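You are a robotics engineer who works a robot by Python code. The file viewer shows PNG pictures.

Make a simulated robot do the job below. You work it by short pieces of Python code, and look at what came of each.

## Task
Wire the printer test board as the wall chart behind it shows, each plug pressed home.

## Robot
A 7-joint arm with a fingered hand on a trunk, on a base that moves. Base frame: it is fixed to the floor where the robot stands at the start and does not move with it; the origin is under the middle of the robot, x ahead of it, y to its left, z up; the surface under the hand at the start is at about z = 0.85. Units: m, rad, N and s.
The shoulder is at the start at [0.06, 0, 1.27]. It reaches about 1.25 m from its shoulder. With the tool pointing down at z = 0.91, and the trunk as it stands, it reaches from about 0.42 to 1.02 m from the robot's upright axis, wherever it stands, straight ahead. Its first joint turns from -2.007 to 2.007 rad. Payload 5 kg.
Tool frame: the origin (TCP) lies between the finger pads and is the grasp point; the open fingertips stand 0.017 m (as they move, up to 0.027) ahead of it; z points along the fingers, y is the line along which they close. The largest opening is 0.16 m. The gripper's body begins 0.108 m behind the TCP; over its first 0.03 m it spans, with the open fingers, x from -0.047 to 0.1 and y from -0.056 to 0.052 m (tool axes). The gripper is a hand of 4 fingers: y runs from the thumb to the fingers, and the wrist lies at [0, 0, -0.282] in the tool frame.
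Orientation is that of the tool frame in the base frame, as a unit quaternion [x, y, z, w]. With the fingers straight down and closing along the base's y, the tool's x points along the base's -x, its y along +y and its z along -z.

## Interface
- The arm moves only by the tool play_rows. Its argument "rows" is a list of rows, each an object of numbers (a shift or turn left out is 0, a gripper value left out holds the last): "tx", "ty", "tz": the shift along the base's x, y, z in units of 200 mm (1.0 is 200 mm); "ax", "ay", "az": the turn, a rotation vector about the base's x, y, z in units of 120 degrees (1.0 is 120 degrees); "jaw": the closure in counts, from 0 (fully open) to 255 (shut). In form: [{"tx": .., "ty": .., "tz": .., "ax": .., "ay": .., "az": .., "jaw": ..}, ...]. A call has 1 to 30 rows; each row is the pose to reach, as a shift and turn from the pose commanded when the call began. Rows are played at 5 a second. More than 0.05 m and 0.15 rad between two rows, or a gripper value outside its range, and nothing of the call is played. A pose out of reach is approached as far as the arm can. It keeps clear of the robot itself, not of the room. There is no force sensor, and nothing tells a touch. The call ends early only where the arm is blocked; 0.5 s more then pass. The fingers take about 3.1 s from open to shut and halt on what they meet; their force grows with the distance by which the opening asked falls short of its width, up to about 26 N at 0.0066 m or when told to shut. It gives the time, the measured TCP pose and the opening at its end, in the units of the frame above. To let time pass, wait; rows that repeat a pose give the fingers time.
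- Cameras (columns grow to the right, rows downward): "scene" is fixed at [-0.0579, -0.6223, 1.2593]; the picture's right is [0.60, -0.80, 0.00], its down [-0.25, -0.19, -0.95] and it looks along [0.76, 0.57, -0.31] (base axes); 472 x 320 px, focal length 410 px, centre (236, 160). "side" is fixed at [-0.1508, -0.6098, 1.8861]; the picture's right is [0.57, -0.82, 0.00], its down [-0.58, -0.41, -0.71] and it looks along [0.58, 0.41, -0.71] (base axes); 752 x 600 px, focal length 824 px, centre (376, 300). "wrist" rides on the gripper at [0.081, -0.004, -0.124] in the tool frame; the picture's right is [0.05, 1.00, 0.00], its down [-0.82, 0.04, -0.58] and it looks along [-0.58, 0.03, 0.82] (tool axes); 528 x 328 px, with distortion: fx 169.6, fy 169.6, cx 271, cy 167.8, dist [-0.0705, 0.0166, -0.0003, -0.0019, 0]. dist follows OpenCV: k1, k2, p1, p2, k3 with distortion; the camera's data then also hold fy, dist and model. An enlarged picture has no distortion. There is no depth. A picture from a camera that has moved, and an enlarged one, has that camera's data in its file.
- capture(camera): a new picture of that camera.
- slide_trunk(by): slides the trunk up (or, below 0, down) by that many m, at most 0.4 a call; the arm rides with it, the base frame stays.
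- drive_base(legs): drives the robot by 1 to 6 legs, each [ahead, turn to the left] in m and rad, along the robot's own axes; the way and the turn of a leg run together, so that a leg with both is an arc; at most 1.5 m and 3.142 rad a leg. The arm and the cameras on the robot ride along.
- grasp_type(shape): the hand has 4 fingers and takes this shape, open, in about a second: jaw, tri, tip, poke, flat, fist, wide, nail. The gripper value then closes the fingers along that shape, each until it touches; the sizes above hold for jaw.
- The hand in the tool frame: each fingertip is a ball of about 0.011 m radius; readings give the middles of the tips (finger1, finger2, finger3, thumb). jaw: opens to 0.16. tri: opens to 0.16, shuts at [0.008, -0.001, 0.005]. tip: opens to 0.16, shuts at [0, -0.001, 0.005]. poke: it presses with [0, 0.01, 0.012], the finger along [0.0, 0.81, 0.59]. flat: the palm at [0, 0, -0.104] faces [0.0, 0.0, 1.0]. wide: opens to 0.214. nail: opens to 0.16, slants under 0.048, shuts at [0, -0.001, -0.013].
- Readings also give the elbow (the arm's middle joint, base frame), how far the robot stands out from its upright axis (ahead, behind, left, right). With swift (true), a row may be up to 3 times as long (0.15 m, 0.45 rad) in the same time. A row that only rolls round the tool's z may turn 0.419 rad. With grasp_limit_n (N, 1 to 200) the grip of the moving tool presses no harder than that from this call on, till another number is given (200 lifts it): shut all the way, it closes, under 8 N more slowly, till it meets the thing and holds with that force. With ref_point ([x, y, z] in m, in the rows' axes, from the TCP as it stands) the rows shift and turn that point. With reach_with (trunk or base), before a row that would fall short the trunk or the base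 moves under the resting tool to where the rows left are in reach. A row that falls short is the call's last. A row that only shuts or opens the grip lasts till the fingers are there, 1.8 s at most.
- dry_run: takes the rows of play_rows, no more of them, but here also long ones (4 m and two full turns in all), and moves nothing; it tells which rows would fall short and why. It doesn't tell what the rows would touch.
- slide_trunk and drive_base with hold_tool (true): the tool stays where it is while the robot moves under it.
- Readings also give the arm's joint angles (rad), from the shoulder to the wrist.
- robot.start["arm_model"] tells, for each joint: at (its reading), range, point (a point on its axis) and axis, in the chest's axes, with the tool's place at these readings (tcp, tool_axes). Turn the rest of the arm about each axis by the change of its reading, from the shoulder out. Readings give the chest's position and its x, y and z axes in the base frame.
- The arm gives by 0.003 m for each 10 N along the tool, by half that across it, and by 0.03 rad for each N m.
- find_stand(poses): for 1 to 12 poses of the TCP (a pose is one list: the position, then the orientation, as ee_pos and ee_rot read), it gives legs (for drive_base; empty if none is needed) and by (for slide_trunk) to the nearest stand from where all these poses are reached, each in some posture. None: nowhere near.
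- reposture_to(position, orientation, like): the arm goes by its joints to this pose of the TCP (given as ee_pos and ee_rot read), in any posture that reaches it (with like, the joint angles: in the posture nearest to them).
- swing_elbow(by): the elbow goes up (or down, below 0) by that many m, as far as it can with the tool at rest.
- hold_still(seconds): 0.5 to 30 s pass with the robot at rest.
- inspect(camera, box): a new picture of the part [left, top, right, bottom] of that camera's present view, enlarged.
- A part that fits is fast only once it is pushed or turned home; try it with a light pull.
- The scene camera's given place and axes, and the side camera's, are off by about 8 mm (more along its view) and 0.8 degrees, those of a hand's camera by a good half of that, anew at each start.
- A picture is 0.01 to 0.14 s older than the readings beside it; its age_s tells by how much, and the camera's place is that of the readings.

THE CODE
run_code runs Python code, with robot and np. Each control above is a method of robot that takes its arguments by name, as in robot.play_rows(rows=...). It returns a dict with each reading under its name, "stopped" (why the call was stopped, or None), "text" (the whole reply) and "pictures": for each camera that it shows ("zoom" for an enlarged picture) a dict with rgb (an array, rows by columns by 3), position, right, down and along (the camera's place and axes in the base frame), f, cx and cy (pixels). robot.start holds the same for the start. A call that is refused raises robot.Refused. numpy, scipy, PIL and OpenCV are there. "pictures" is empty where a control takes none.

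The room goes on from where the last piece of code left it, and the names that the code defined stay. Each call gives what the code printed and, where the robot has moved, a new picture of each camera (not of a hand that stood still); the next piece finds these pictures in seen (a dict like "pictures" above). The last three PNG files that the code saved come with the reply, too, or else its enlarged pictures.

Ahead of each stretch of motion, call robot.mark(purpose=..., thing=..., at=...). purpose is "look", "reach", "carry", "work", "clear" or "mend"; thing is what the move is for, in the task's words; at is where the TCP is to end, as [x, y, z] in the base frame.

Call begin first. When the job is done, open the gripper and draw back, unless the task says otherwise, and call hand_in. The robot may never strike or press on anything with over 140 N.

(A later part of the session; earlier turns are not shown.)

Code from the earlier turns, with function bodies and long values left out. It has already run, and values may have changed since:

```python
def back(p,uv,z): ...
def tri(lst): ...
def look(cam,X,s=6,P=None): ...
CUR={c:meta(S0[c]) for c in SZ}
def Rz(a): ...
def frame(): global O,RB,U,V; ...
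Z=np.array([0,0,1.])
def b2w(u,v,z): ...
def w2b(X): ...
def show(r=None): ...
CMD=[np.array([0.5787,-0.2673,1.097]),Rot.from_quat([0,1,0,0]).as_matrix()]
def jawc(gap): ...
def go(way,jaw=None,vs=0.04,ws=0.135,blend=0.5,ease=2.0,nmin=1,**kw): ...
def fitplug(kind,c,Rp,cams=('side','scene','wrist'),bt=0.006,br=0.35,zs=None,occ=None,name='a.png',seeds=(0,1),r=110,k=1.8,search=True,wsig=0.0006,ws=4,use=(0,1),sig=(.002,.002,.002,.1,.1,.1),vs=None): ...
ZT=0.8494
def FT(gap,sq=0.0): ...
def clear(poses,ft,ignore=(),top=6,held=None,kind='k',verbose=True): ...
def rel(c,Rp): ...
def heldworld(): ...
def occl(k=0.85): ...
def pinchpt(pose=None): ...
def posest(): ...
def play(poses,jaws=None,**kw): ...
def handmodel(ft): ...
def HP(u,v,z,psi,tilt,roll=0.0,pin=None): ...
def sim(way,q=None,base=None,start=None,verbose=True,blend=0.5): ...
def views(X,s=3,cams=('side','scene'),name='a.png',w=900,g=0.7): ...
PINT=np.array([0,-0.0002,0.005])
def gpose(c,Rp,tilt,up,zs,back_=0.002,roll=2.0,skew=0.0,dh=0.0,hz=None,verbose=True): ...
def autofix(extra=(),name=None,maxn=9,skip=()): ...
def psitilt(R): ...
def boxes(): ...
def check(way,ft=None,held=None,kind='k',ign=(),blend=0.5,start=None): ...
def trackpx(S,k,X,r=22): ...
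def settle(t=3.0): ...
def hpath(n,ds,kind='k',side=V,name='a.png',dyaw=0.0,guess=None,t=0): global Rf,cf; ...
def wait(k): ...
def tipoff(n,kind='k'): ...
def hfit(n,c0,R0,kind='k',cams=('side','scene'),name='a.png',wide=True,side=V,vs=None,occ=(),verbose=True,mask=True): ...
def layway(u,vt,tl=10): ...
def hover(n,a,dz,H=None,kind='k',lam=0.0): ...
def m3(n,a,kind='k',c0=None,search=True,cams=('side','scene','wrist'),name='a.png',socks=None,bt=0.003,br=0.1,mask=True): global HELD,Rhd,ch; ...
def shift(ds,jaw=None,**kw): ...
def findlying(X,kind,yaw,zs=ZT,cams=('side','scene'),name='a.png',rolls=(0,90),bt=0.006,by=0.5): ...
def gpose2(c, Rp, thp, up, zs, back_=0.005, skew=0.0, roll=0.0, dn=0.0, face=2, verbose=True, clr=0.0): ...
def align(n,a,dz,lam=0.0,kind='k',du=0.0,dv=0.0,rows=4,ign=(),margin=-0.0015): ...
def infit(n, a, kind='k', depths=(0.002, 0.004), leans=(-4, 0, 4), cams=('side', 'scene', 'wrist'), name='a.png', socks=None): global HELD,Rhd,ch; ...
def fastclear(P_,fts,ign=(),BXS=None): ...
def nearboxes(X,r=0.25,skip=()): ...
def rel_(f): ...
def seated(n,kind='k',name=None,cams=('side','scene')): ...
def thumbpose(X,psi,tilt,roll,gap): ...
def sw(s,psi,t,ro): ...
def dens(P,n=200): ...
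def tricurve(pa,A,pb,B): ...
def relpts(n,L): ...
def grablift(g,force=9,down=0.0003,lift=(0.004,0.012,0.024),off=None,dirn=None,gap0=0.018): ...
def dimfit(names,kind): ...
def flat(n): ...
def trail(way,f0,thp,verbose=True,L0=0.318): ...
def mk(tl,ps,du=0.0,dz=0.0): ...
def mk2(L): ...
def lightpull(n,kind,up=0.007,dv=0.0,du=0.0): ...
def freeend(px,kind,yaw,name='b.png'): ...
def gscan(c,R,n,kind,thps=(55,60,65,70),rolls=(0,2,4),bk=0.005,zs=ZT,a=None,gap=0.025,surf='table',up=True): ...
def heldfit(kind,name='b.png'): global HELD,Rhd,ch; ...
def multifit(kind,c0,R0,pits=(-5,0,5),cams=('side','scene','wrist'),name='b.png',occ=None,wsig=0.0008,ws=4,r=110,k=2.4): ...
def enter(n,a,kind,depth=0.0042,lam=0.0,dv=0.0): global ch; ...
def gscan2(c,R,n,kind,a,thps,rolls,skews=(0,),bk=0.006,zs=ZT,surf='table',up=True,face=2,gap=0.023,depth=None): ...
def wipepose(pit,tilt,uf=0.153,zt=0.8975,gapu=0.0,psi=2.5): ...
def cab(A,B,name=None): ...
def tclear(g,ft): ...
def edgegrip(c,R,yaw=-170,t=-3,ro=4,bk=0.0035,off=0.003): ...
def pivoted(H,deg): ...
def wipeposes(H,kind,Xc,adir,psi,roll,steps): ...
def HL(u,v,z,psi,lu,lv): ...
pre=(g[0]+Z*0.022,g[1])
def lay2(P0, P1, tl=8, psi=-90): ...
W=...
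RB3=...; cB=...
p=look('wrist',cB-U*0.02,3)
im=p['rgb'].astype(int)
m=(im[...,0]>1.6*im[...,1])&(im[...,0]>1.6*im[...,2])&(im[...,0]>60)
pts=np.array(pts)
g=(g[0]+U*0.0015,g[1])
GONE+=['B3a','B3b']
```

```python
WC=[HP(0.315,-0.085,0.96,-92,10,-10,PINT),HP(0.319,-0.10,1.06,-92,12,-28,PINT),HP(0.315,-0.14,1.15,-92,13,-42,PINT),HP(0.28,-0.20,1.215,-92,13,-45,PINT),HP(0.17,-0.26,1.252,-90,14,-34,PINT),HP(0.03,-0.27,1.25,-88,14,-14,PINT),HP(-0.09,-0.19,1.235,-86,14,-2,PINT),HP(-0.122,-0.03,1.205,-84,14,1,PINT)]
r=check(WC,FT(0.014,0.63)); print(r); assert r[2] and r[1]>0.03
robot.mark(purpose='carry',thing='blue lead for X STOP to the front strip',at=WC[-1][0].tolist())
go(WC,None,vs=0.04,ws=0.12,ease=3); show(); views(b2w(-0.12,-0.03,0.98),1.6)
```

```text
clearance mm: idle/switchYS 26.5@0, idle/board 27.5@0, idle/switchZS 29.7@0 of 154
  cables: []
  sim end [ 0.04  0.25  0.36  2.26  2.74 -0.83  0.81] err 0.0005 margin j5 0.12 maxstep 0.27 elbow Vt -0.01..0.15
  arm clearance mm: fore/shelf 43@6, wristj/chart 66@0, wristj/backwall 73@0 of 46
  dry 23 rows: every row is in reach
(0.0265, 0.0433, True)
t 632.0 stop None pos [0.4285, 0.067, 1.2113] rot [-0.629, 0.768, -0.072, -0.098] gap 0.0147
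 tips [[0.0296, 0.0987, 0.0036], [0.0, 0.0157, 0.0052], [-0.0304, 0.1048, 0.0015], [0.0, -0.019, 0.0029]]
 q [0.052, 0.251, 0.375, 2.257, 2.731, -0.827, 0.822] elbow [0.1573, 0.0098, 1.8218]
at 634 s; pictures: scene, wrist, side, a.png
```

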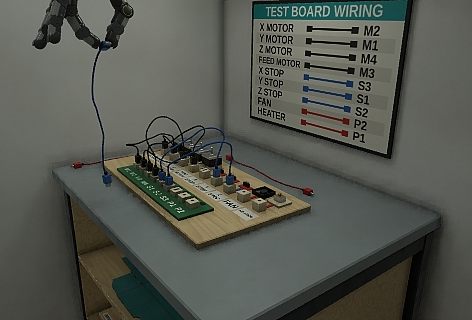

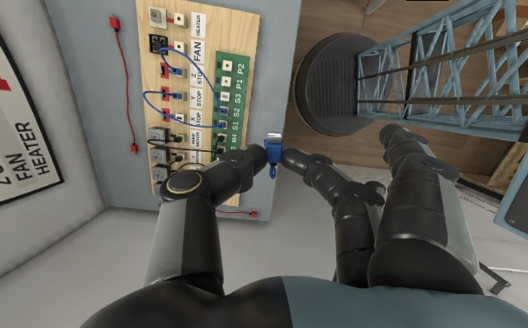

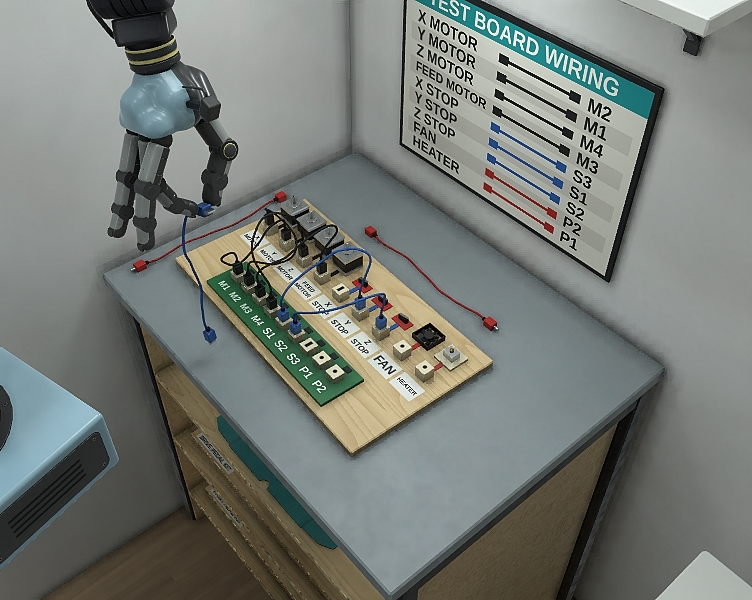

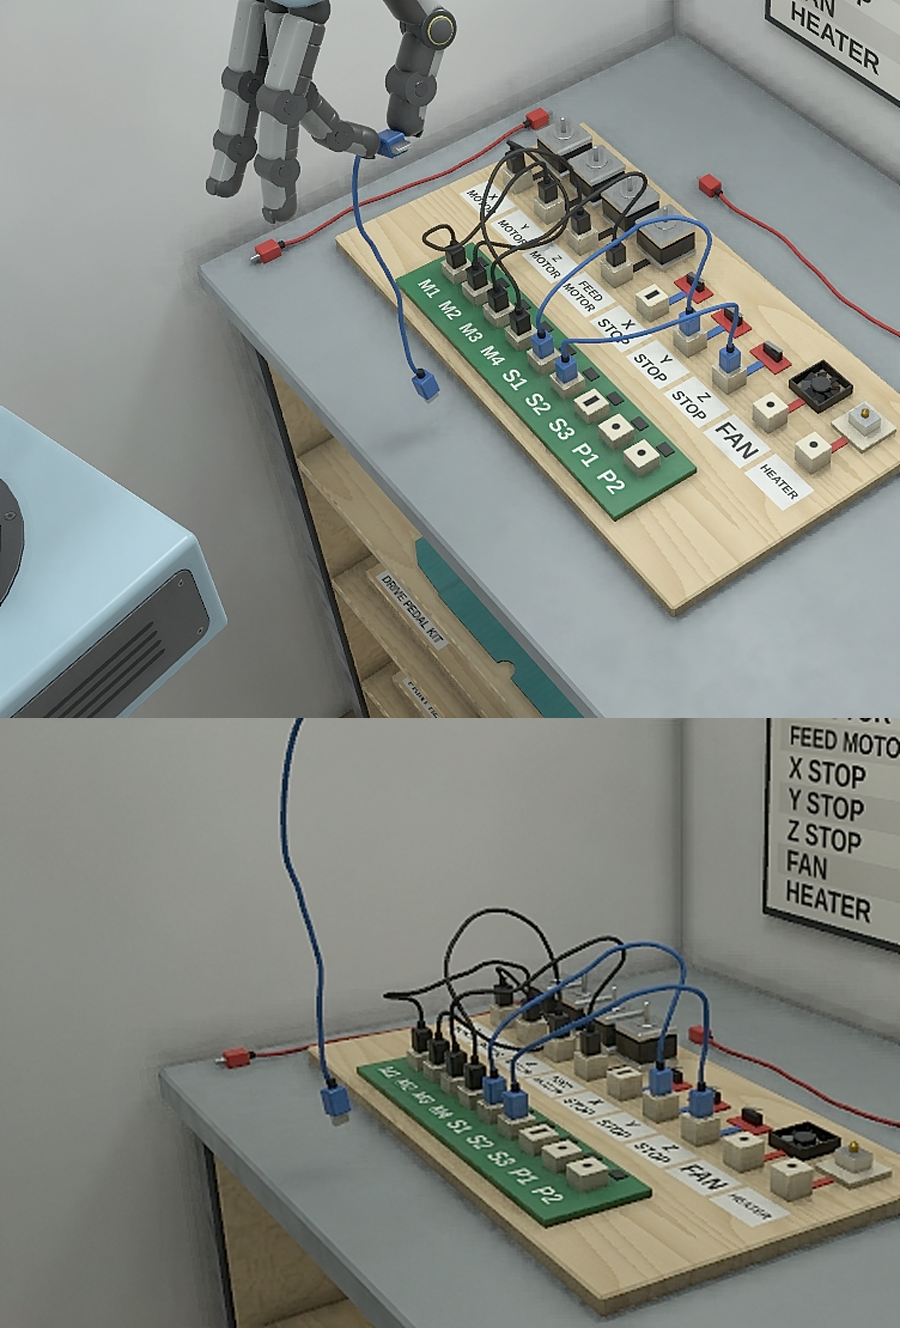

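```python
X,e=tri([(CUR['side'],(209,335)),(CUR['scene'],(106.5,179.5))]); print(w2b(X).round(4),e, w2b(pinchpt(CMD)).round(4))
WL=lay2((-0.13,0.005),(-0.095,-0.305)); print([w2b(p+R@PINT).round(3) for p,R in WL])
```

```text
[-0.1232  0.0287  0.9035] [9.436021622457421e-05, 9.436021622445429e-05] [-0.122  -0.0298  1.2058]
[array([-0.125, -0.044,  1.17 ]), array([-0.119, -0.093,  1.147]), array([-0.112, -0.153,  1.094]), array([-0.103, -0.235,  0.999]), array([-0.097, -0.285,  0.909]), array([-0.096, -0.299,  0.876]), array([-0.095, -0.301,  0.867])]
at 634 s; pictures: none, as the robot has not moved
```

```python
WL=lay2((-0.13,0.005),(-0.095,-0.305),tl=10); WL[-1]=(WL[-1][0]-Z*0.0005,WL[-1][1])
r=check(WL,FT(0.014,0.63),ign=[('finger','table'),('thumb','table')]); print(r); assert r[2] and r[0]>-0.001
robot.mark(purpose='carry',thing='blue lead for X STOP to the front strip',at=WL[-1][0].tolist())
go(WL,None,vs=0.028,ws=0.12,ease=3); show(); views(b2w(-0.11,-0.14,0.87),2)
```

```text
clearance mm: thumbDIP/board 16.1@74, thumb/board 18.3@74, thumbmid/board 20.4@74, thumbnail/board 21.6@71 of 75
  cables: []
  sim end [-0.07  1.02 -0.45  2.31  2.09  0.24  1.04] err 0.0000 margin j4 0.14 maxstep 0.07 elbow Vt 0.03..0.12
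  arm clearance mm: elbow/shelf 171@22, wristj/board 226@22, wristj/pcb 231@22 of 23
  dry 12 rows: every row is in reach
(0.0161, 0.1711, True)
t 640.4 stop None pos [0.374, -0.2028, 0.872] rot [-0.634, 0.769, -0.051, -0.071] gap 0.0146
 tips [[0.0296, 0.0987, 0.0036], [0.0, 0.0157, 0.0052], [-0.0304, 0.1048, 0.0015], [0.0, -0.019, 0.0029]]
 q [-0.077, 1.023, -0.461, 2.311, 2.103, 0.248, 1.035] elbow [0.4388, 0.014, 1.5802]
at 641 s; pictures: scene, wrist, side, a.png
```

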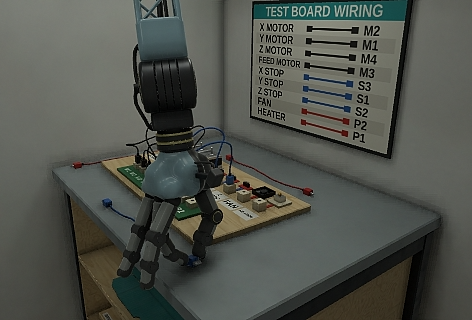

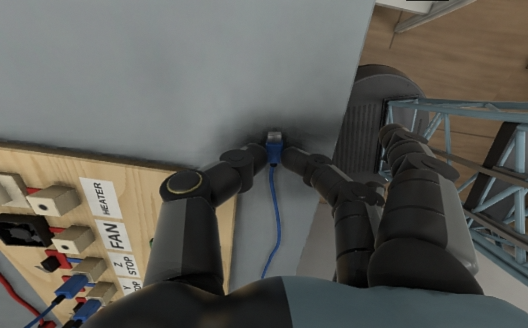

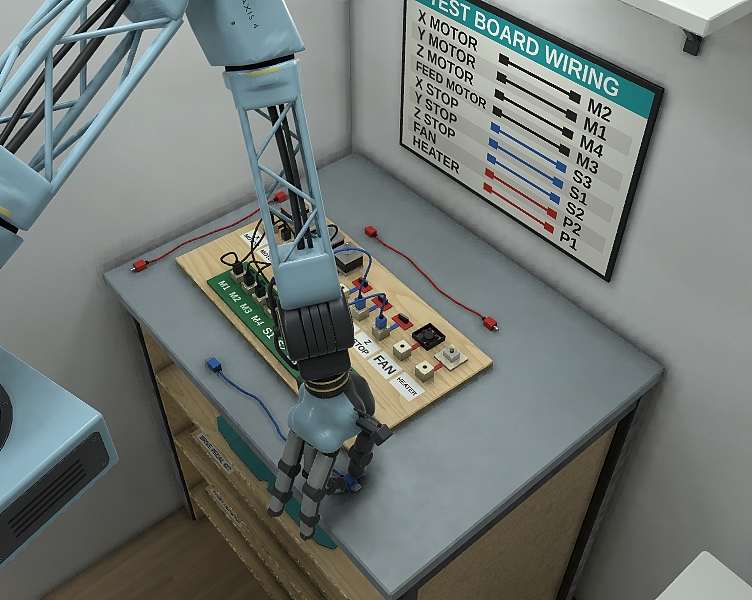

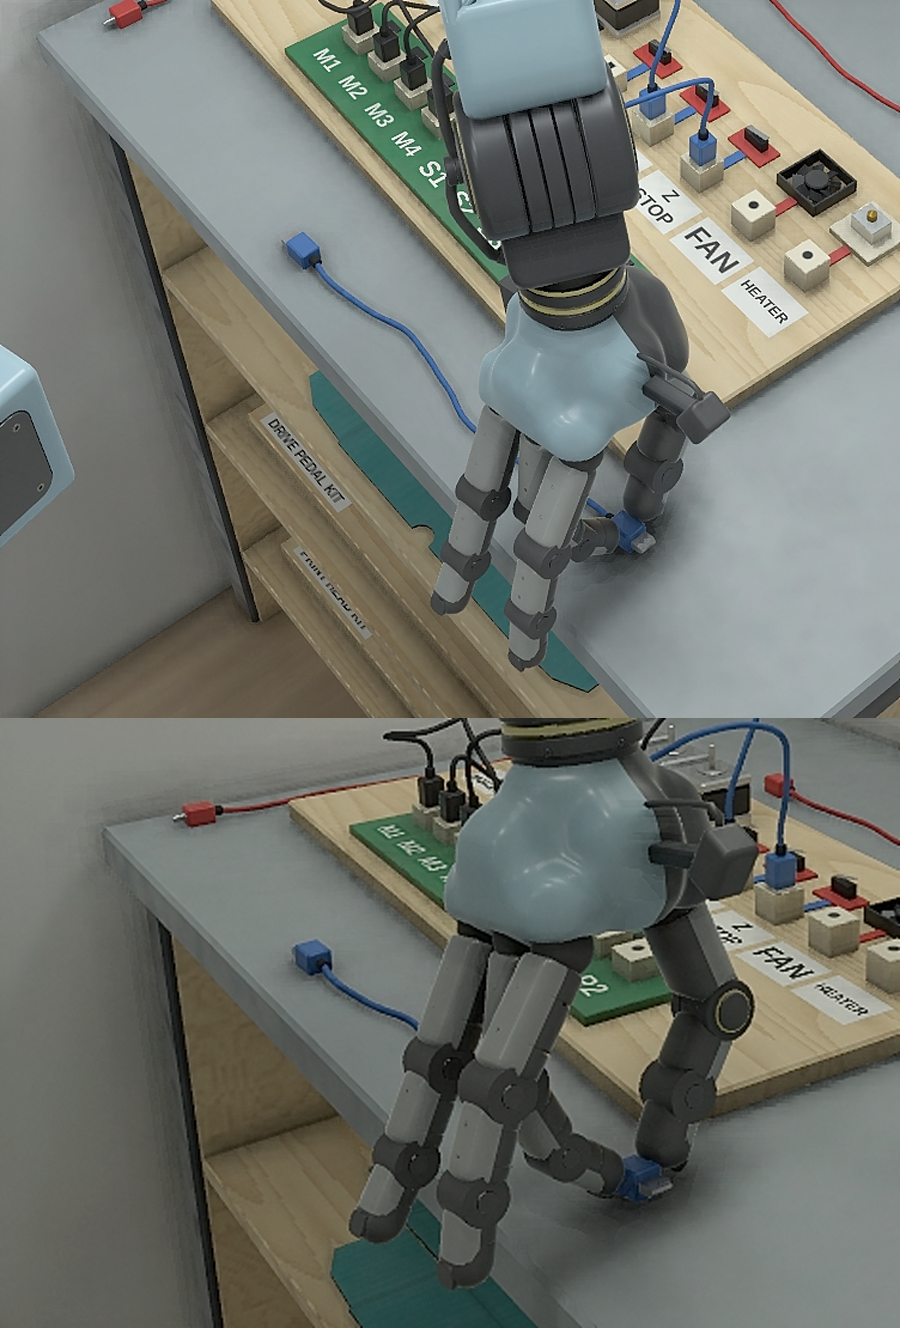

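```python
c,R=freeend((213,364),'b',90); print(w2b(c).round(4)); print((R.T@RB).round(2))
gscan2(c,R,'S3','b',V,(45,50,55,60),(0,2,4),up=False,bk=0.005,gap=0.025)
```

```text
uvz [-0.1331  0.0072  0.8564] yaw(board),pitch,roll [94.4  2.2 -0.7] low 0.8491 wcam [0. 0. 0.] sd [0.16 0.22 0.23] [1.  1.  0.5] [(104, 0.79), (62, 0.94)] 1s
  roll0 0 0.554
uvz [-0.1332  0.0066  0.8567] yaw(board),pitch,roll [95.4  3.7 92.1] low 0.8485 wcam [0. 0. 0.] sd [0.24 0.29 0.33] [1.2 0.9 1.4] [(98, 0.61), (61, 0.67)] 2s
  roll0 90 0.403
uvz [-0.1331  0.0072  0.8564] yaw(board),pitch,roll [94.4  2.2 -0.7] low 0.8491 wcam [0. 0. 0.] sd [0.16 0.22 0.23] [1.  1.  0.5] [(104, 0.79), (62, 0.94)] 1s
[-0.1331  0.0072  0.8564]
[[-0.08  1.   -0.04]
 [-1.   -0.08 -0.01]
 [-0.02  0.04  1.  ]]
45 0 0 off 7.8 [-86. -43.  -1.] ['fingerDIP/table 11.8', 'thumbDIP/board 20.8', 'thumbPIP/pcb 23.5'] | sock [-90.  45.   0.] fingernail/sockS3 2.9
45 0 2 off 8.0 [-86. -43.   1.] ['thumbDIP/table 13.1', 'thumbDIP/board 19.8', 'thumbPIP/pcb 21.0'] | sock [-92.  45.   0.] fingernail/sockS3 3.1
45 0 4 off 8.9 [-86. -43.   3.] ['thumbDIP/table 12.8', 'thumbDIP/board 19.2', 'thumbPIP/pcb 19.2'] | sock [-94.  45.   0.] fingernail/sockS3 3.3
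50 0 0 off 7.3 [-86. -48.  -1.] ['fingerDIP/table 10.6', 'thumbDIP/board 19.6', 'thumbPIP/pcb 19.6'] | sock [-90.  40.   0.] fingernail/sockS3 2.8
50 0 2 off 7.7 [-86. -48.   1.] ['thumbDIP/table 11.5', 'thumbPIP/pcb 17.3', 'thumbDIP/board 18.9'] | sock [-92.  40.   0.] fingernail/sockS3 3.0
50 0 4 off 8.6 [-86. -48.   3.] ['thumbDIP/table 11.2', 'thumbPIP/pcb 15.6', 'thumbDIP/board 18.5'] | sock [-94.  40.   0.] fingernail/sockS3 3.1
55 0 0 off 6.7 [-86. -53.  -1.] ['fingerDIP/table 9.3', 'thumbPIP/pcb 15.6', 'thumbPIP/board 18.3'] | sock [-90.  35.   0.] fingernail/sockS3 2.7
55 0 2 off 7.2 [-86. -53.   1.] ['thumbDIP/table 9.8', 'thumbPIP/pcb 13.7', 'thumbPIP/board 16.6'] | sock [-92.  35.   0.] fingernail/sockS3 2.8
55 0 4 off 8.2 [-86. -53.   3.] ['thumbDIP/table 9.5', 'thumbPIP/pcb 12.1', 'thumbPIP/board 15.3'] | sock [-94.  35.   0.] fingernail/sockS3 3.0
60 0 0 off 6.0 [-86. -58.  -1.] ['camera/table -4.9', 'thumbPIP/pcb 11.9', 'thumbPIP/board 14.2'] | sock [-90.  30.  -0.] fingernail/sockS3 2.7
60 0 2 off 6.7 [-86. -58.   1.] ['camera/table -4.3', 'thumbPIP/pcb 10.3', 'thumbPIP/board 12.4'] | sock [-92.  30.   0.] fingernail/sockS3 2.8
60 0 4 off 7.7 [-86. -58.   3.] ['camera/table -3.4', 'thumbPIP/pcb 9.0', 'thumbPIP/board 11.0'] | sock [-94.  30.   0.] fingernail/sockS3 2.8
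at 641 s; pictures: b.png
```

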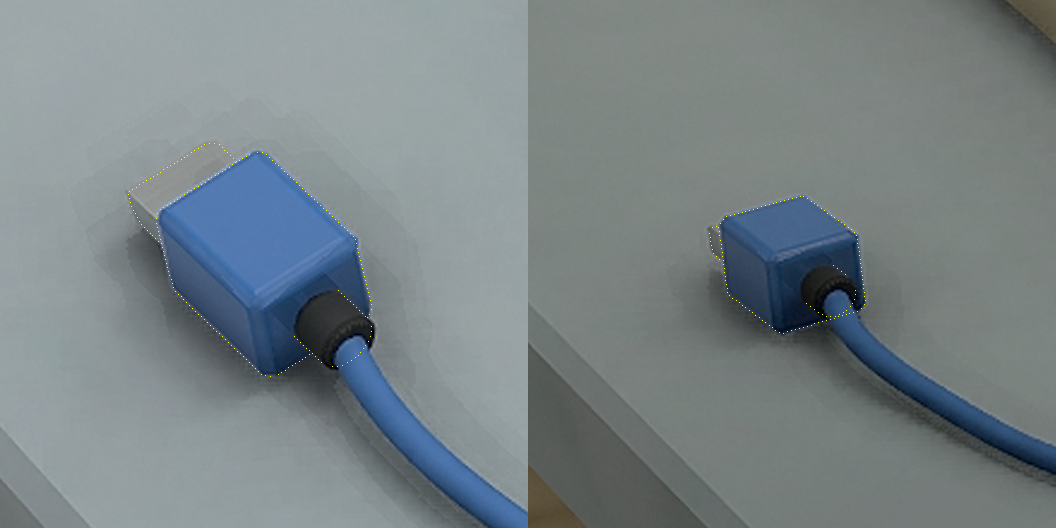

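```python
cB,RB3=c,R
g=gpose2(cB,RB3,55,False,ZT,0.005,0,0.7); pre=(g[0]+Z*0.02,g[1])
p0,R0=CMD[0].copy(),CMD[1].copy()
W=[(p0+Z*0.03,R0),HP(-0.125,-0.2,0.925,-85,-12,1,PINT),HP(-0.133,-0.04,0.92,-86,-48,0,PINT),pre]
r=check(W,FT(0.025),ign=[('finger','table'),('thumb','table')]); print(r); clear([g],FT(0.025),ignore=[('finger','table'),('thumb','table')]); assert r[2] and r[0]>0.004
robot.mark(purpose='clear',thing='blue lead for X STOP',at=W[0][0].tolist())
play([(p0,R0)],jawc(0.026))
robot.mark(purpose='reach',thing='blue plug for S3',at=pre[0].tolist())
go(W,jawc(0.026),vs=0.04,ws=0.135); show()
autofix(maxn=4); cB,RB3=fitplug('b',cB,RB3,cams=('side','scene','wrist'),search=False,occ=occl(),name='a.png',sig=(.002,.002,.0003,.02,.02,.1)); rel(cB,RB3)
```

```text
pinch 13.9 over surface, 6.7 off axis psi,tilt,roll [-85.6 -52.8  -0. ]
  clearance mm: thumb/board 18.8@0, thumbDIP/board 19.6@0, thumbnail/board 22.3@0, thumbmid/board 25.1@0 of 58
  cables: []
  sim end [0.54 1.17 0.21 2.24 1.6  0.7  1.24] err 0.0000 margin j4 0.17 maxstep 0.09 elbow Vt -0.13..0.11
  arm clearance mm: elbow/shelf 140@18, wristj/board 140@18, wristj/pcb 142@18 of 19
  dry 10 rows: every row is in reach
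(0.0188, 0.1395, True)
  clearance mm: camera/table 10.4@0, thumbPIP/pcb 14.8@0, thumbPIP/board 17.5@0, thumbmid/board 18.4@0, thumbDIP/board 18.5@0, thumbprox/pcb 20.5@0 of 1
t 645.1 stop None pos [0.4263, 0.0932, 0.8875] rot [-0.559, 0.701, 0.276, 0.347] gap 0.0263
 tips [[0.0297, 0.1239, -0.0154], [-0.0004, 0.0236, 0.0071], [-0.0301, 0.1246, -0.0154], [0.0002, -0.0259, 0.0041]]
 q [0.387, 1.15, 0.068, 2.238, 1.644, 0.848, 1.257] elbow [0.4343, -0.1741, 1.5174]
  no socket for wrist fix
uvz [-0.1335  0.0076  0.8566] yaw(board),pitch,roll [95.1  1.5 -0. ] low 0.8494 wcam [-0.3 -0.3 -0. ] sd [0.39 0.55 0.24] [0.6 0.6 0.5] [(6, 0.0), (35, 0.74), (83, 0.92)] 2s
  finger, thumb in plug frame [-4.3 23.8 27.2] [ -7.6 -25.6  28.4]
at 645 s; pictures: scene, wrist, side, a.png
```

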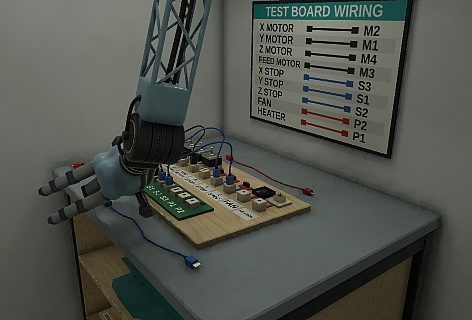

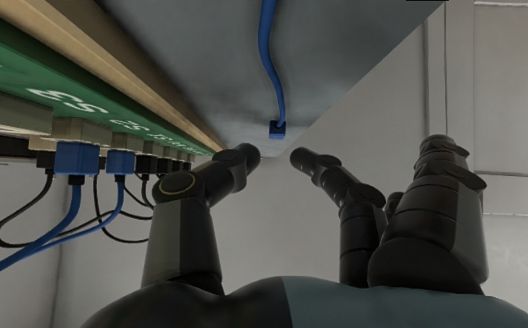

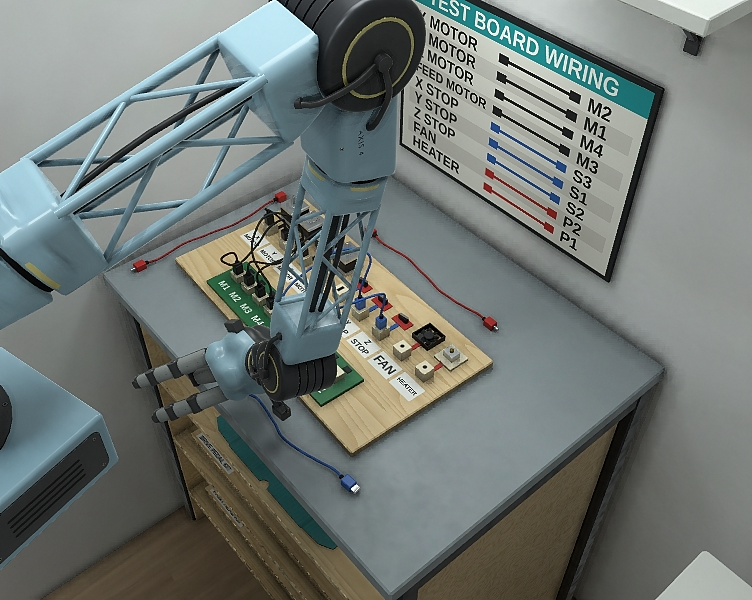

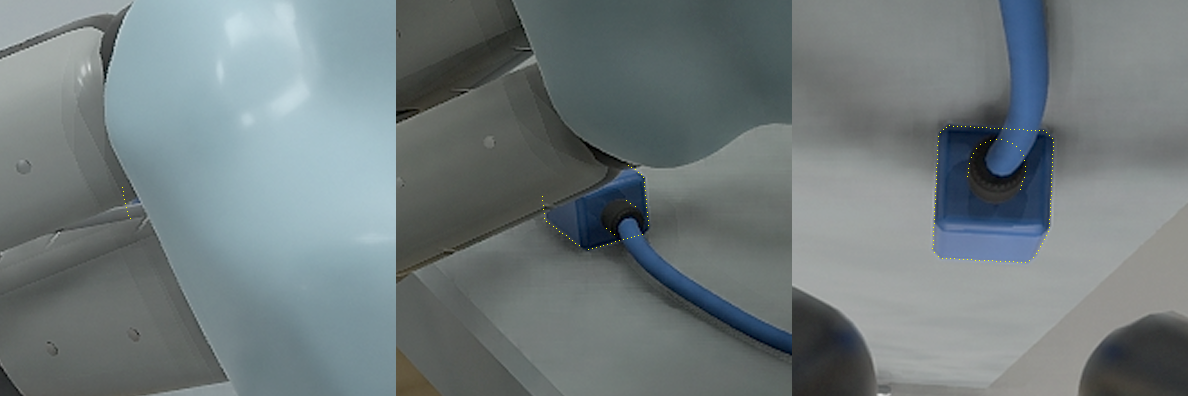

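```python
g=gpose2(cB,RB3,55,False,ZT,0.0042,0.7,0.7)
robot.mark(purpose='reach',thing='blue plug for S3',at=g[0].tolist())
grablift(g,force=7,lift=(0.004,0.012,0.024))
HELD=(g[1].T@(cB-g[0]),g[1].T@RB3); heldfit('b','a.png'); print('thetap',np.degrees(np.arcsin(HELD[1][2,0])))
```

```text
pinch 14.1 over surface, 6.9 off axis psi,tilt,roll [-84.2 -53.5   0.7]
  off [ 0.7 -1.2  0.9]
  at grasp rel. plan [0.4 0.8 0.2] in tool [-0.6 -0.5  0.5]
t 648.4 stop None pos [0.4273, 0.0975, 0.8891] rot [-0.561, 0.696, 0.286, 0.344] gap 0.0139
 tips [[0.0292, 0.1065, -0.002], [-0.0002, 0.0156, 0.0055], [-0.0304, 0.1076, -0.002], [-0.0003, -0.0204, 0.0034]]
 q [0.377, 1.15, 0.065, 2.227, 1.613, 0.857, 1.288] elbow [0.4362, -0.1718, 1.5144]
scores [np.float64(0.232)]
uvz [-0.1347  0.0139  0.878 ] yaw(board),pitch,roll [96.4 -1.9  1.6] low 0.8706 wcam [0.1 0.4 0.3] sd [0.43 0.51 0.57] [1.2 0.6 0.8] [(12, 0.33), (1, 0.0), (98, 0.6)] 11s
uvz [-0.1349  0.0138  0.8783] yaw(board),pitch,roll [96.3 -1.6  1.4] low 0.8710 wcam [0.4 0.7 0.8] sd [0.56 0.6  0.74] [1.2 0.6 0.8] [(12, 0.42), (1, 1.0), (97, 0.66)] 2s
  finger, thumb in plug frame [-7.8 16.4  7.8] [ -9.9 -19.6   9.7]
thetap 51.7254742474217
at 648 s; pictures: scene, wrist, side, a.png
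```

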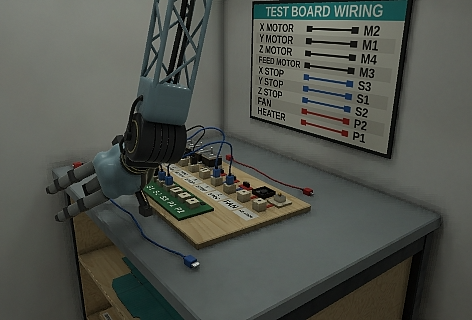

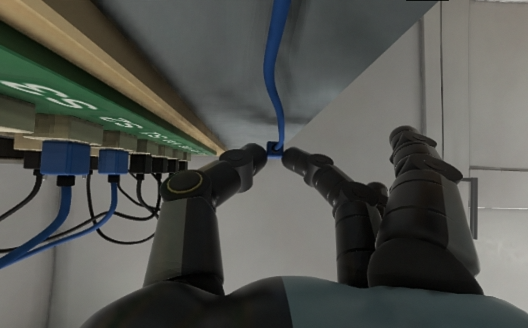

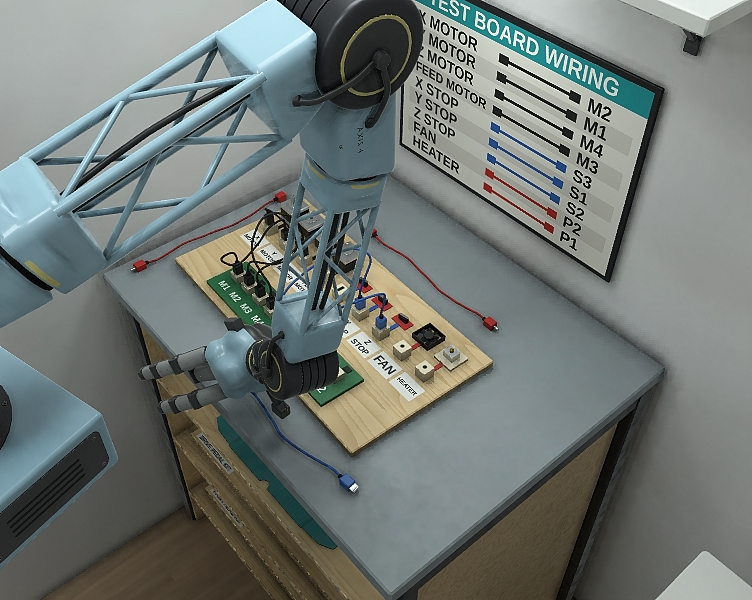

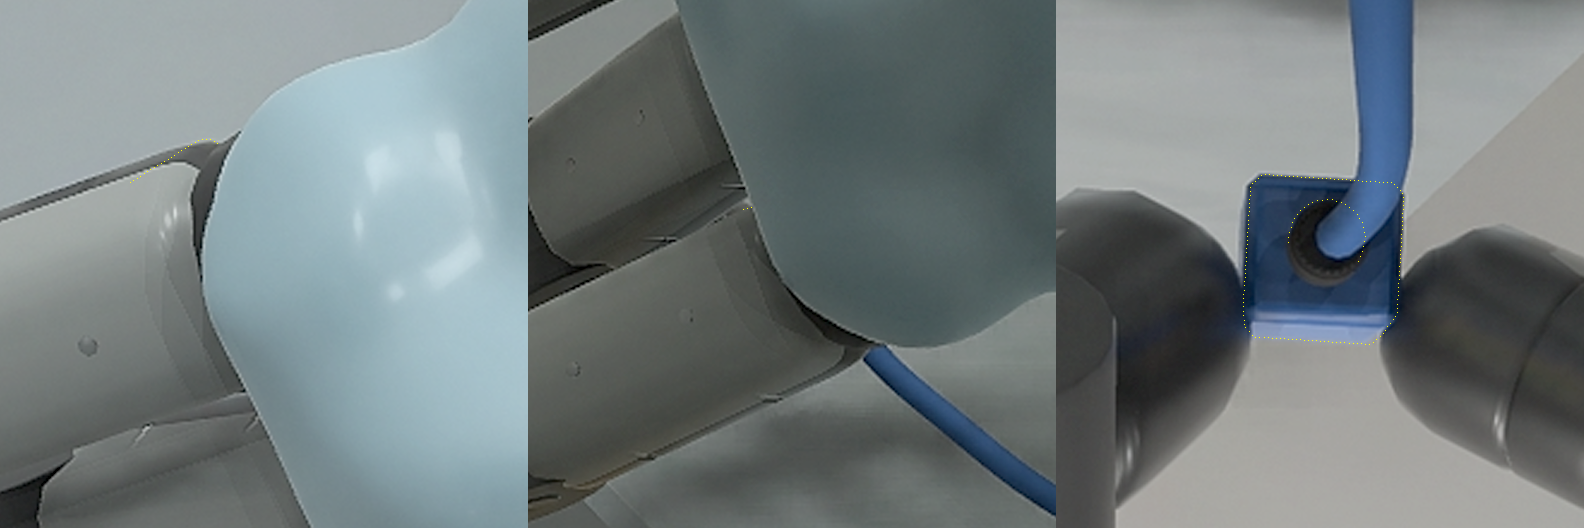

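```python
HELD=(g[1].T@(cB-g[0])+np.array([0,0.0,0.0]),HELD[1]); ch,Rhd=heldworld(); rel(ch,Rhd)
Ph=hover('S3',V,0.007,pivoted(HELD,-4),'b'); print(np.round(psitilt(Ph[1]),1), w2b(pinchpt(Ph)).round(4))
WS=[HP(-0.127,-0.025,0.935,-86,-38,1,PINT),HP(-0.085,-0.095,0.965,-88,-6,1,PINT),HP(-0.015,-0.118,0.955,-90,16,1,PINT),HP(0.0,-0.092,0.935,-90,34,1,PINT),Ph]
print(check(WS,held=HELD,kind='b')); o=sim(WS,verbose=False); print(o[::3,:7].round(2))
```

```text
finger, thumb in plug frame [-3.  16.1  6.7] [ -5.2 -19.9   8.6]
[-89.1  42.3  -0.9] [ 0.0004 -0.0643  0.9156]
  clearance mm: HELD/sockS3 7.5@56, thumb/plugS2 14.2@56, finger/plugS2 15.4@56, fingernail/sockS3 15.6@56, thumbDIP/stubS2 16.0@56, thumb/stubS2 16.6@56 of 57
  cables: ['B1 thumbprox -7@56']
  sim end [-1.19  1.8  -1.31  1.82  1.12  1.15  2.98] err 0.0000 margin j7 0.02 maxstep 0.19 elbow Vt -0.05..0.48
  arm clearance mm: elbow/leftwall -35@22, elbow/shelf 140@0, wristj/stubM1 142@23 of 24
  dry 13 rows: every row is in reach
(0.0075, -0.0352, True)
[[ 0.35  1.09  0.05  2.27  1.64  0.81  1.31]
 [ 0.27  0.91  0.02  2.35  1.68  0.64  1.4 ]
 [ 0.17  0.8  -0.02  2.36  1.63  0.46  1.57]
 [ 0.04  0.74 -0.09  2.34  1.42  0.3   1.88]
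 [-0.27  0.76 -0.36  2.28  1.1   0.31  2.34]
 [-0.57  0.91 -0.65  2.17  0.9   0.43  2.67]
 [-0.78  1.1  -0.82  2.04  0.78  0.57  2.93]
 [-1.03  1.45 -1.08  1.91  0.92  0.85  2.98]]
at 648 s; pictures: scene, wrist, side
```

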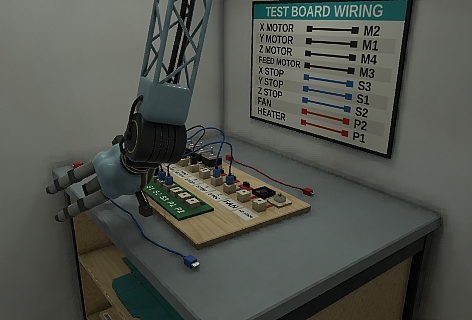

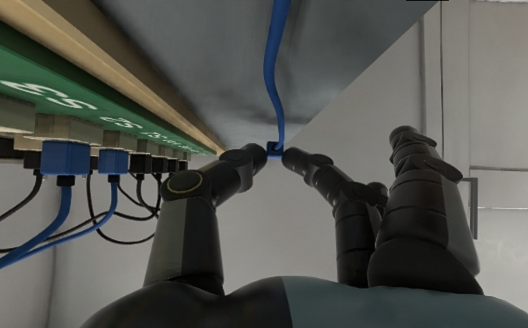

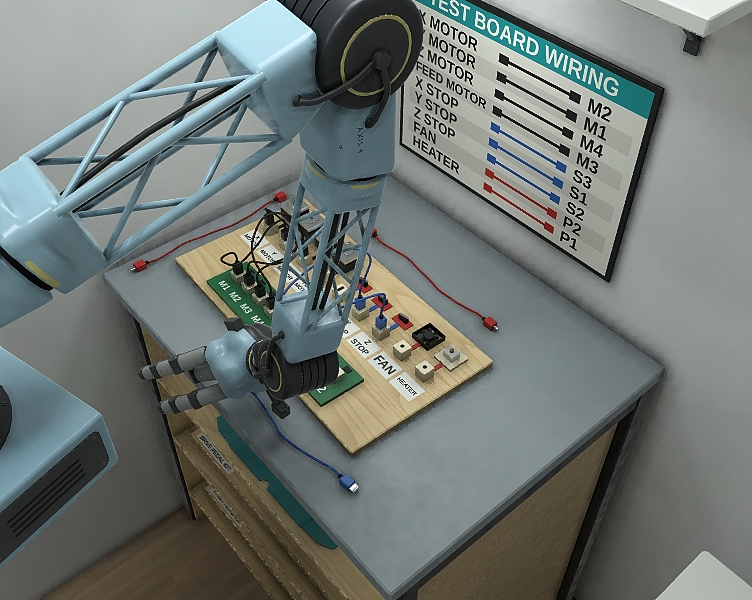

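```python
def mk(r1,r2,r3,du=0.0): return [HP(-0.127+du,-0.025,0.935,-86,-38,r1,PINT),HP(-0.085+du,-0.095,0.965,-88,-6,r2,PINT),HP(-0.015,-0.118,0.955,-90,16,r3,PINT),HP(0.0,-0.092,0.935,-90,34,r3/3,PINT),Ph]
for r1,r2,r3 in [(3,6,4),(5,10,6),(6,14,9),(8,18,12),(-3,-6,-4),(-5,-12,-8),(-8,-18,-12)]:
    o=sim(mk(r1,r2,r3),verbose=False); print(r1,r2,r3,o[-1,:7].round(2),'travel',np.abs(np.diff(o[:,:7],axis=0)).sum(0).round(1),'maxstep %.2f'%np.abs(np.diff(o[:,:7],axis=0)).max())
```

```text
3 6 4 [-1.19  1.8  -1.31  1.82  1.12  1.15  2.98] travel [1.5 1.4 1.4 0.6 1.3 1.1 1.7] maxstep 0.19
5 10 6 [-1.2   1.83 -1.33  1.82  1.15  1.18  2.97] travel [1.6 1.4 1.4 0.6 1.4 1.  1.6] maxstep 0.19
6 14 9 [-1.19  1.8  -1.31  1.82  1.12  1.15  2.98] travel [1.5 1.3 1.4 0.5 1.5 0.8 1.6] maxstep 0.19
8 18 12 [-1.19  1.8  -1.31  1.82  1.13  1.16  2.98] travel [1.5 1.2 1.4 0.5 1.5 0.7 1.6] maxstep 0.17
-3 -6 -4 [-0.24  1.06  0.07  1.82  2.27 -0.94  1.35] travel [0.7 0.7 0.3 0.7 0.6 1.8 0.2] maxstep 0.10
-5 -12 -8 [-0.5   1.08 -0.26  1.82  2.61 -0.78  1.1 ] travel [0.9 0.7 0.4 0.8 0.9 1.6 0.4] maxstep 0.09
-8 -18 -12 [-0.64  1.12 -0.43  1.82  2.84 -0.73  0.92] travel [1.  0.7 0.5 0.9 1.2 1.5 0.6] maxstep 0.09
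at 648 s; pictures: none, as the robot has not moved
```

```python
WS=mk(-3.5,-8,-4.5); print(check(WS,held=HELD,kind='b'))
robot.mark(purpose='carry',thing='blue plug to S3',at=Ph[0].tolist())
go(WS[:3],None,vs=0.035,ws=0.12,ease=2.5); show(); heldfit('b','b.png'); print('thetap',np.degrees(np.arcsin(HELD[1][2,0]))); views(b2w(-0.02,-0.13,0.95),2)
```

```text
clearance mm: HELD/sockS3 7.5@57, thumb/plugS2 14.2@57, finger/plugS2 15.4@57, fingernail/sockS3 15.6@57, thumbDIP/stubS2 16.0@57, thumb/stubS2 16.6@57 of 58
  cables: ['B1 thumbprox -7@57']
  sim end [-0.33  1.06 -0.05  1.82  2.38 -0.88  1.27] err 0.0000 margin j4 0.13 maxstep 0.10 elbow Vt -0.05..0.25
  arm clearance mm: elbow/shelf 140@0, wristj/stubM1 142@24, wristj/stubM2 143@24 of 25
  dry 13 rows: every row is in reach
(0.0075, 0.1397, True)
t 651.6 stop None pos [0.5039, -0.0509, 0.9608] rot [-0.581, 0.8, -0.118, -0.091] gap 0.014
 tips [[0.0302, 0.1034, 0.0001], [-0.0002, 0.0156, 0.0055], [-0.0304, 0.1034, 0.0017], [0.0001, -0.0193, 0.0043]]
 q [-0.113, 0.785, -0.058, 2.164, 2.271, -0.337, 1.232] elbow [0.3741, 0.0406, 1.676]
scores [np.float64(0.542)]
uvz [-0.0137 -0.1237  0.9477] yaw(board),pitch,roll [ 70.9  63.5 -21.5] low 0.9294 wcam [-0.5  0.1  0.4] sd [0.17 0.15 0.18] [0.7 0.4 0.4] [(83, 0.73), (80, 0.93), (98, 0.66)] 9s
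uvz [-0.0136 -0.1237  0.9477] yaw(board),pitch,roll [ 70.9  63.5 -21.6] low 0.9294 wcam [-0.5  0.   0.8] sd [0.17 0.15 0.18] [0.7 0.4 0.4] [(83, 0.73), (80, 0.93), (98, 0.66)] 2s
  finger, thumb in plug frame [-5.8 16.5  9.1] [ -4.4 -18.3   8.2]
thetap 48.513379016980586
at 652 s; pictures: scene, wrist, side, b.png, a.png
```

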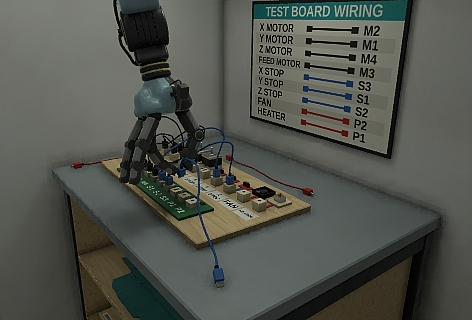

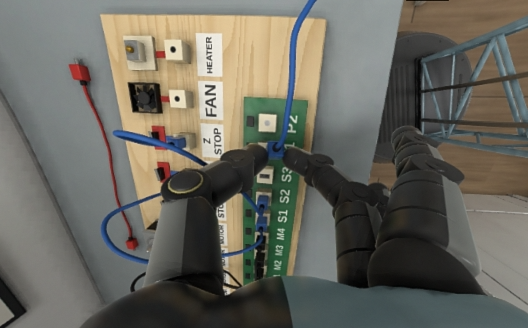

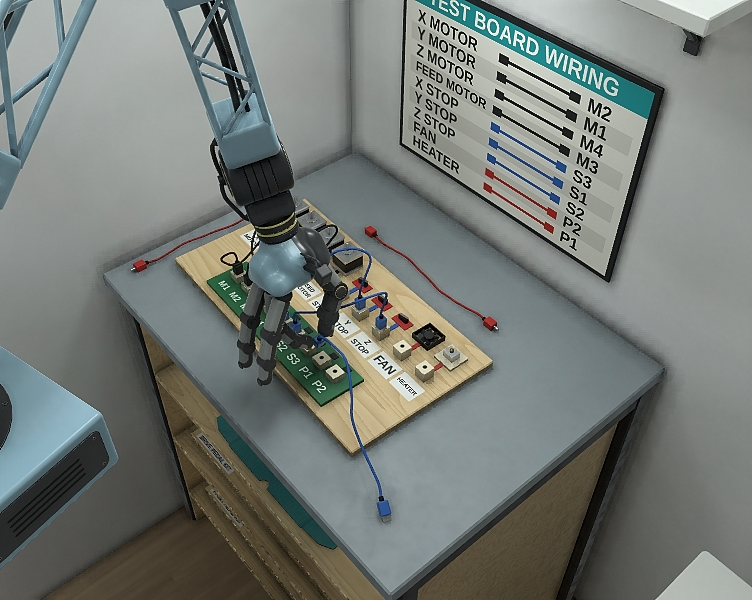

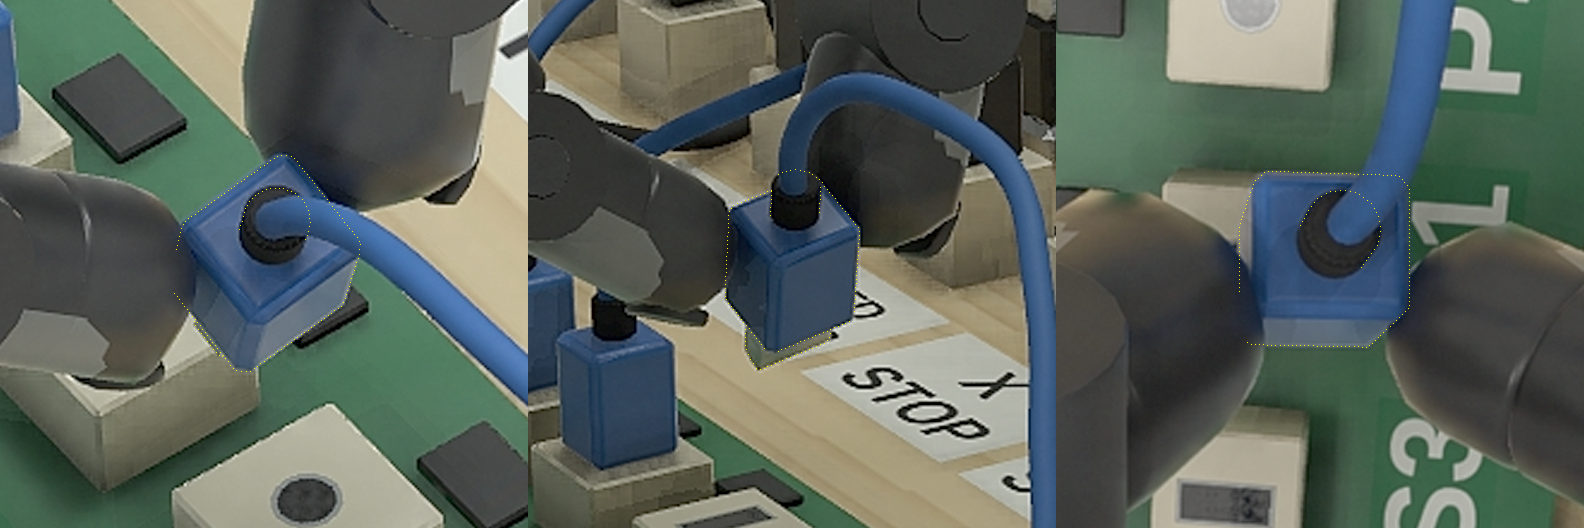

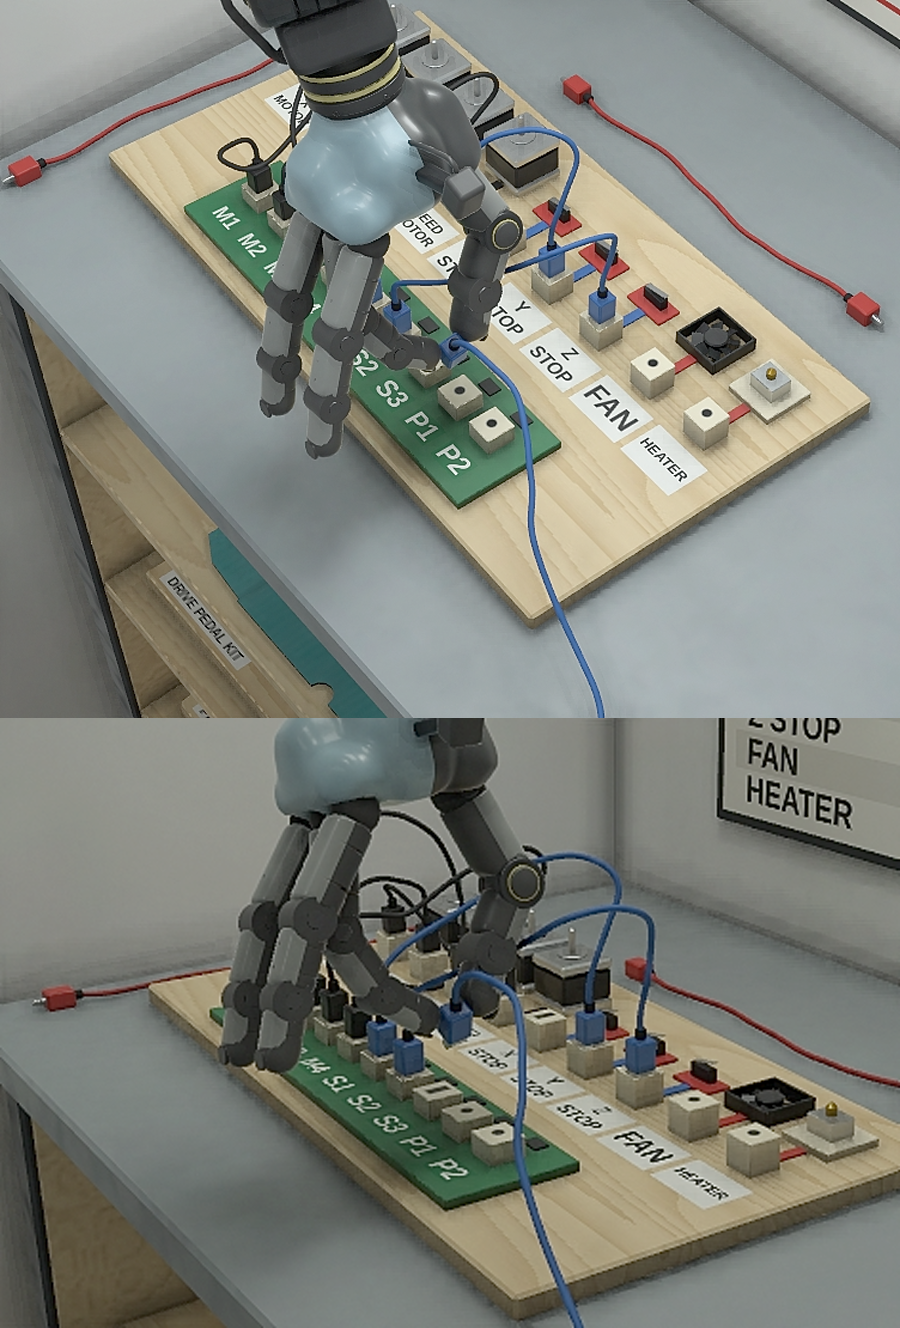

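```python
Ph=hover('S3',V,0.006,HELD,'b'); off=posest(); Ph=(Ph[0]-off-V*0.001,Ph[1]); print(np.round(psitilt(Ph[1]),1), w2b(pinchpt(Ph)).round(4),(off@RB*1e3).round(1))
W=[HP(-0.003,-0.088,0.934,-90,33,-1,PINT),Ph]; r=check(W,held=HELD,kind='b'); print(r); assert r[2] and r[0]>0.002
go(W,None,vs=0.02,ws=0.1,ease=2); show(); m3('S3',V,'b')
```

```text
[-92.3  41.2   4. ] [-0.0007 -0.0634  0.9146] [ 0.1 -0.7  1.1]
  clearance mm: HELD/sockS3 4.9@15, thumb/plugS2 12.9@15, finger/plugS2 14.0@15, thumbDIP/stubS2 16.7@15, thumbnail/sockS3 16.7@15, fingernail/sockS3 16.7@15 of 16
  cables: ['B1 thumbprox -10@15']
  sim end [-0.26  1.07  0.01  1.76  2.45 -0.95  1.17] err 0.0000 margin j5 0.41 maxstep 0.09 elbow Vt 0.15..0.22
  arm clearance mm: wristj/stubM2 145@6, wristj/stubM1 145@6, wristj/stubM3 151@6 of 7
  dry 4 rows: every row is in reach
(0.0049, 0.1452, True)
t 653.8 stop None pos [0.5365, -0.0005, 0.9191] rot [-0.548, 0.757, -0.179, -0.306] gap 0.0131
 tips [[0.0297, 0.0983, 0.0019], [-0.0002, 0.0156, 0.0055], [-0.0298, 0.099, 0.0014], [-0.0007, -0.0188, 0.0041]]
 q [-0.258, 1.066, 0.014, 1.763, 2.443, -0.955, 1.183] elbow [0.4385, 0.1133, 1.5519]
  wrist fix [-0.21  0.01  0.33] [-0.03 -0.02 -0.06] {'P1': 0.02, 'P2': 0.02, 'FAN': 0.0}
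scores [np.float64(0.472)]
uvz [-0.0008 -0.0705  0.9087] yaw(board),pitch,roll [ 75.6  86.3 -15.1] low 0.8896 wcam [-0.1 -0.1 -0. ] sd [0.08 0.07 0.11] [0.5 0.3 0.3] [(102, 0.86), (79, 0.8), (151, 0.68)] 7s
  tip - slot (u,v,z) mm [-0.51  2.61  4.14] side tilt -1.0 twist -0.6 lean 3.6 hand tilt 41.2
  finger, thumb in plug frame [-5.1 16.1  9.5] [ -3.  -18.2   8.9]
at 654 s; pictures: scene, wrist, side, a.png
```

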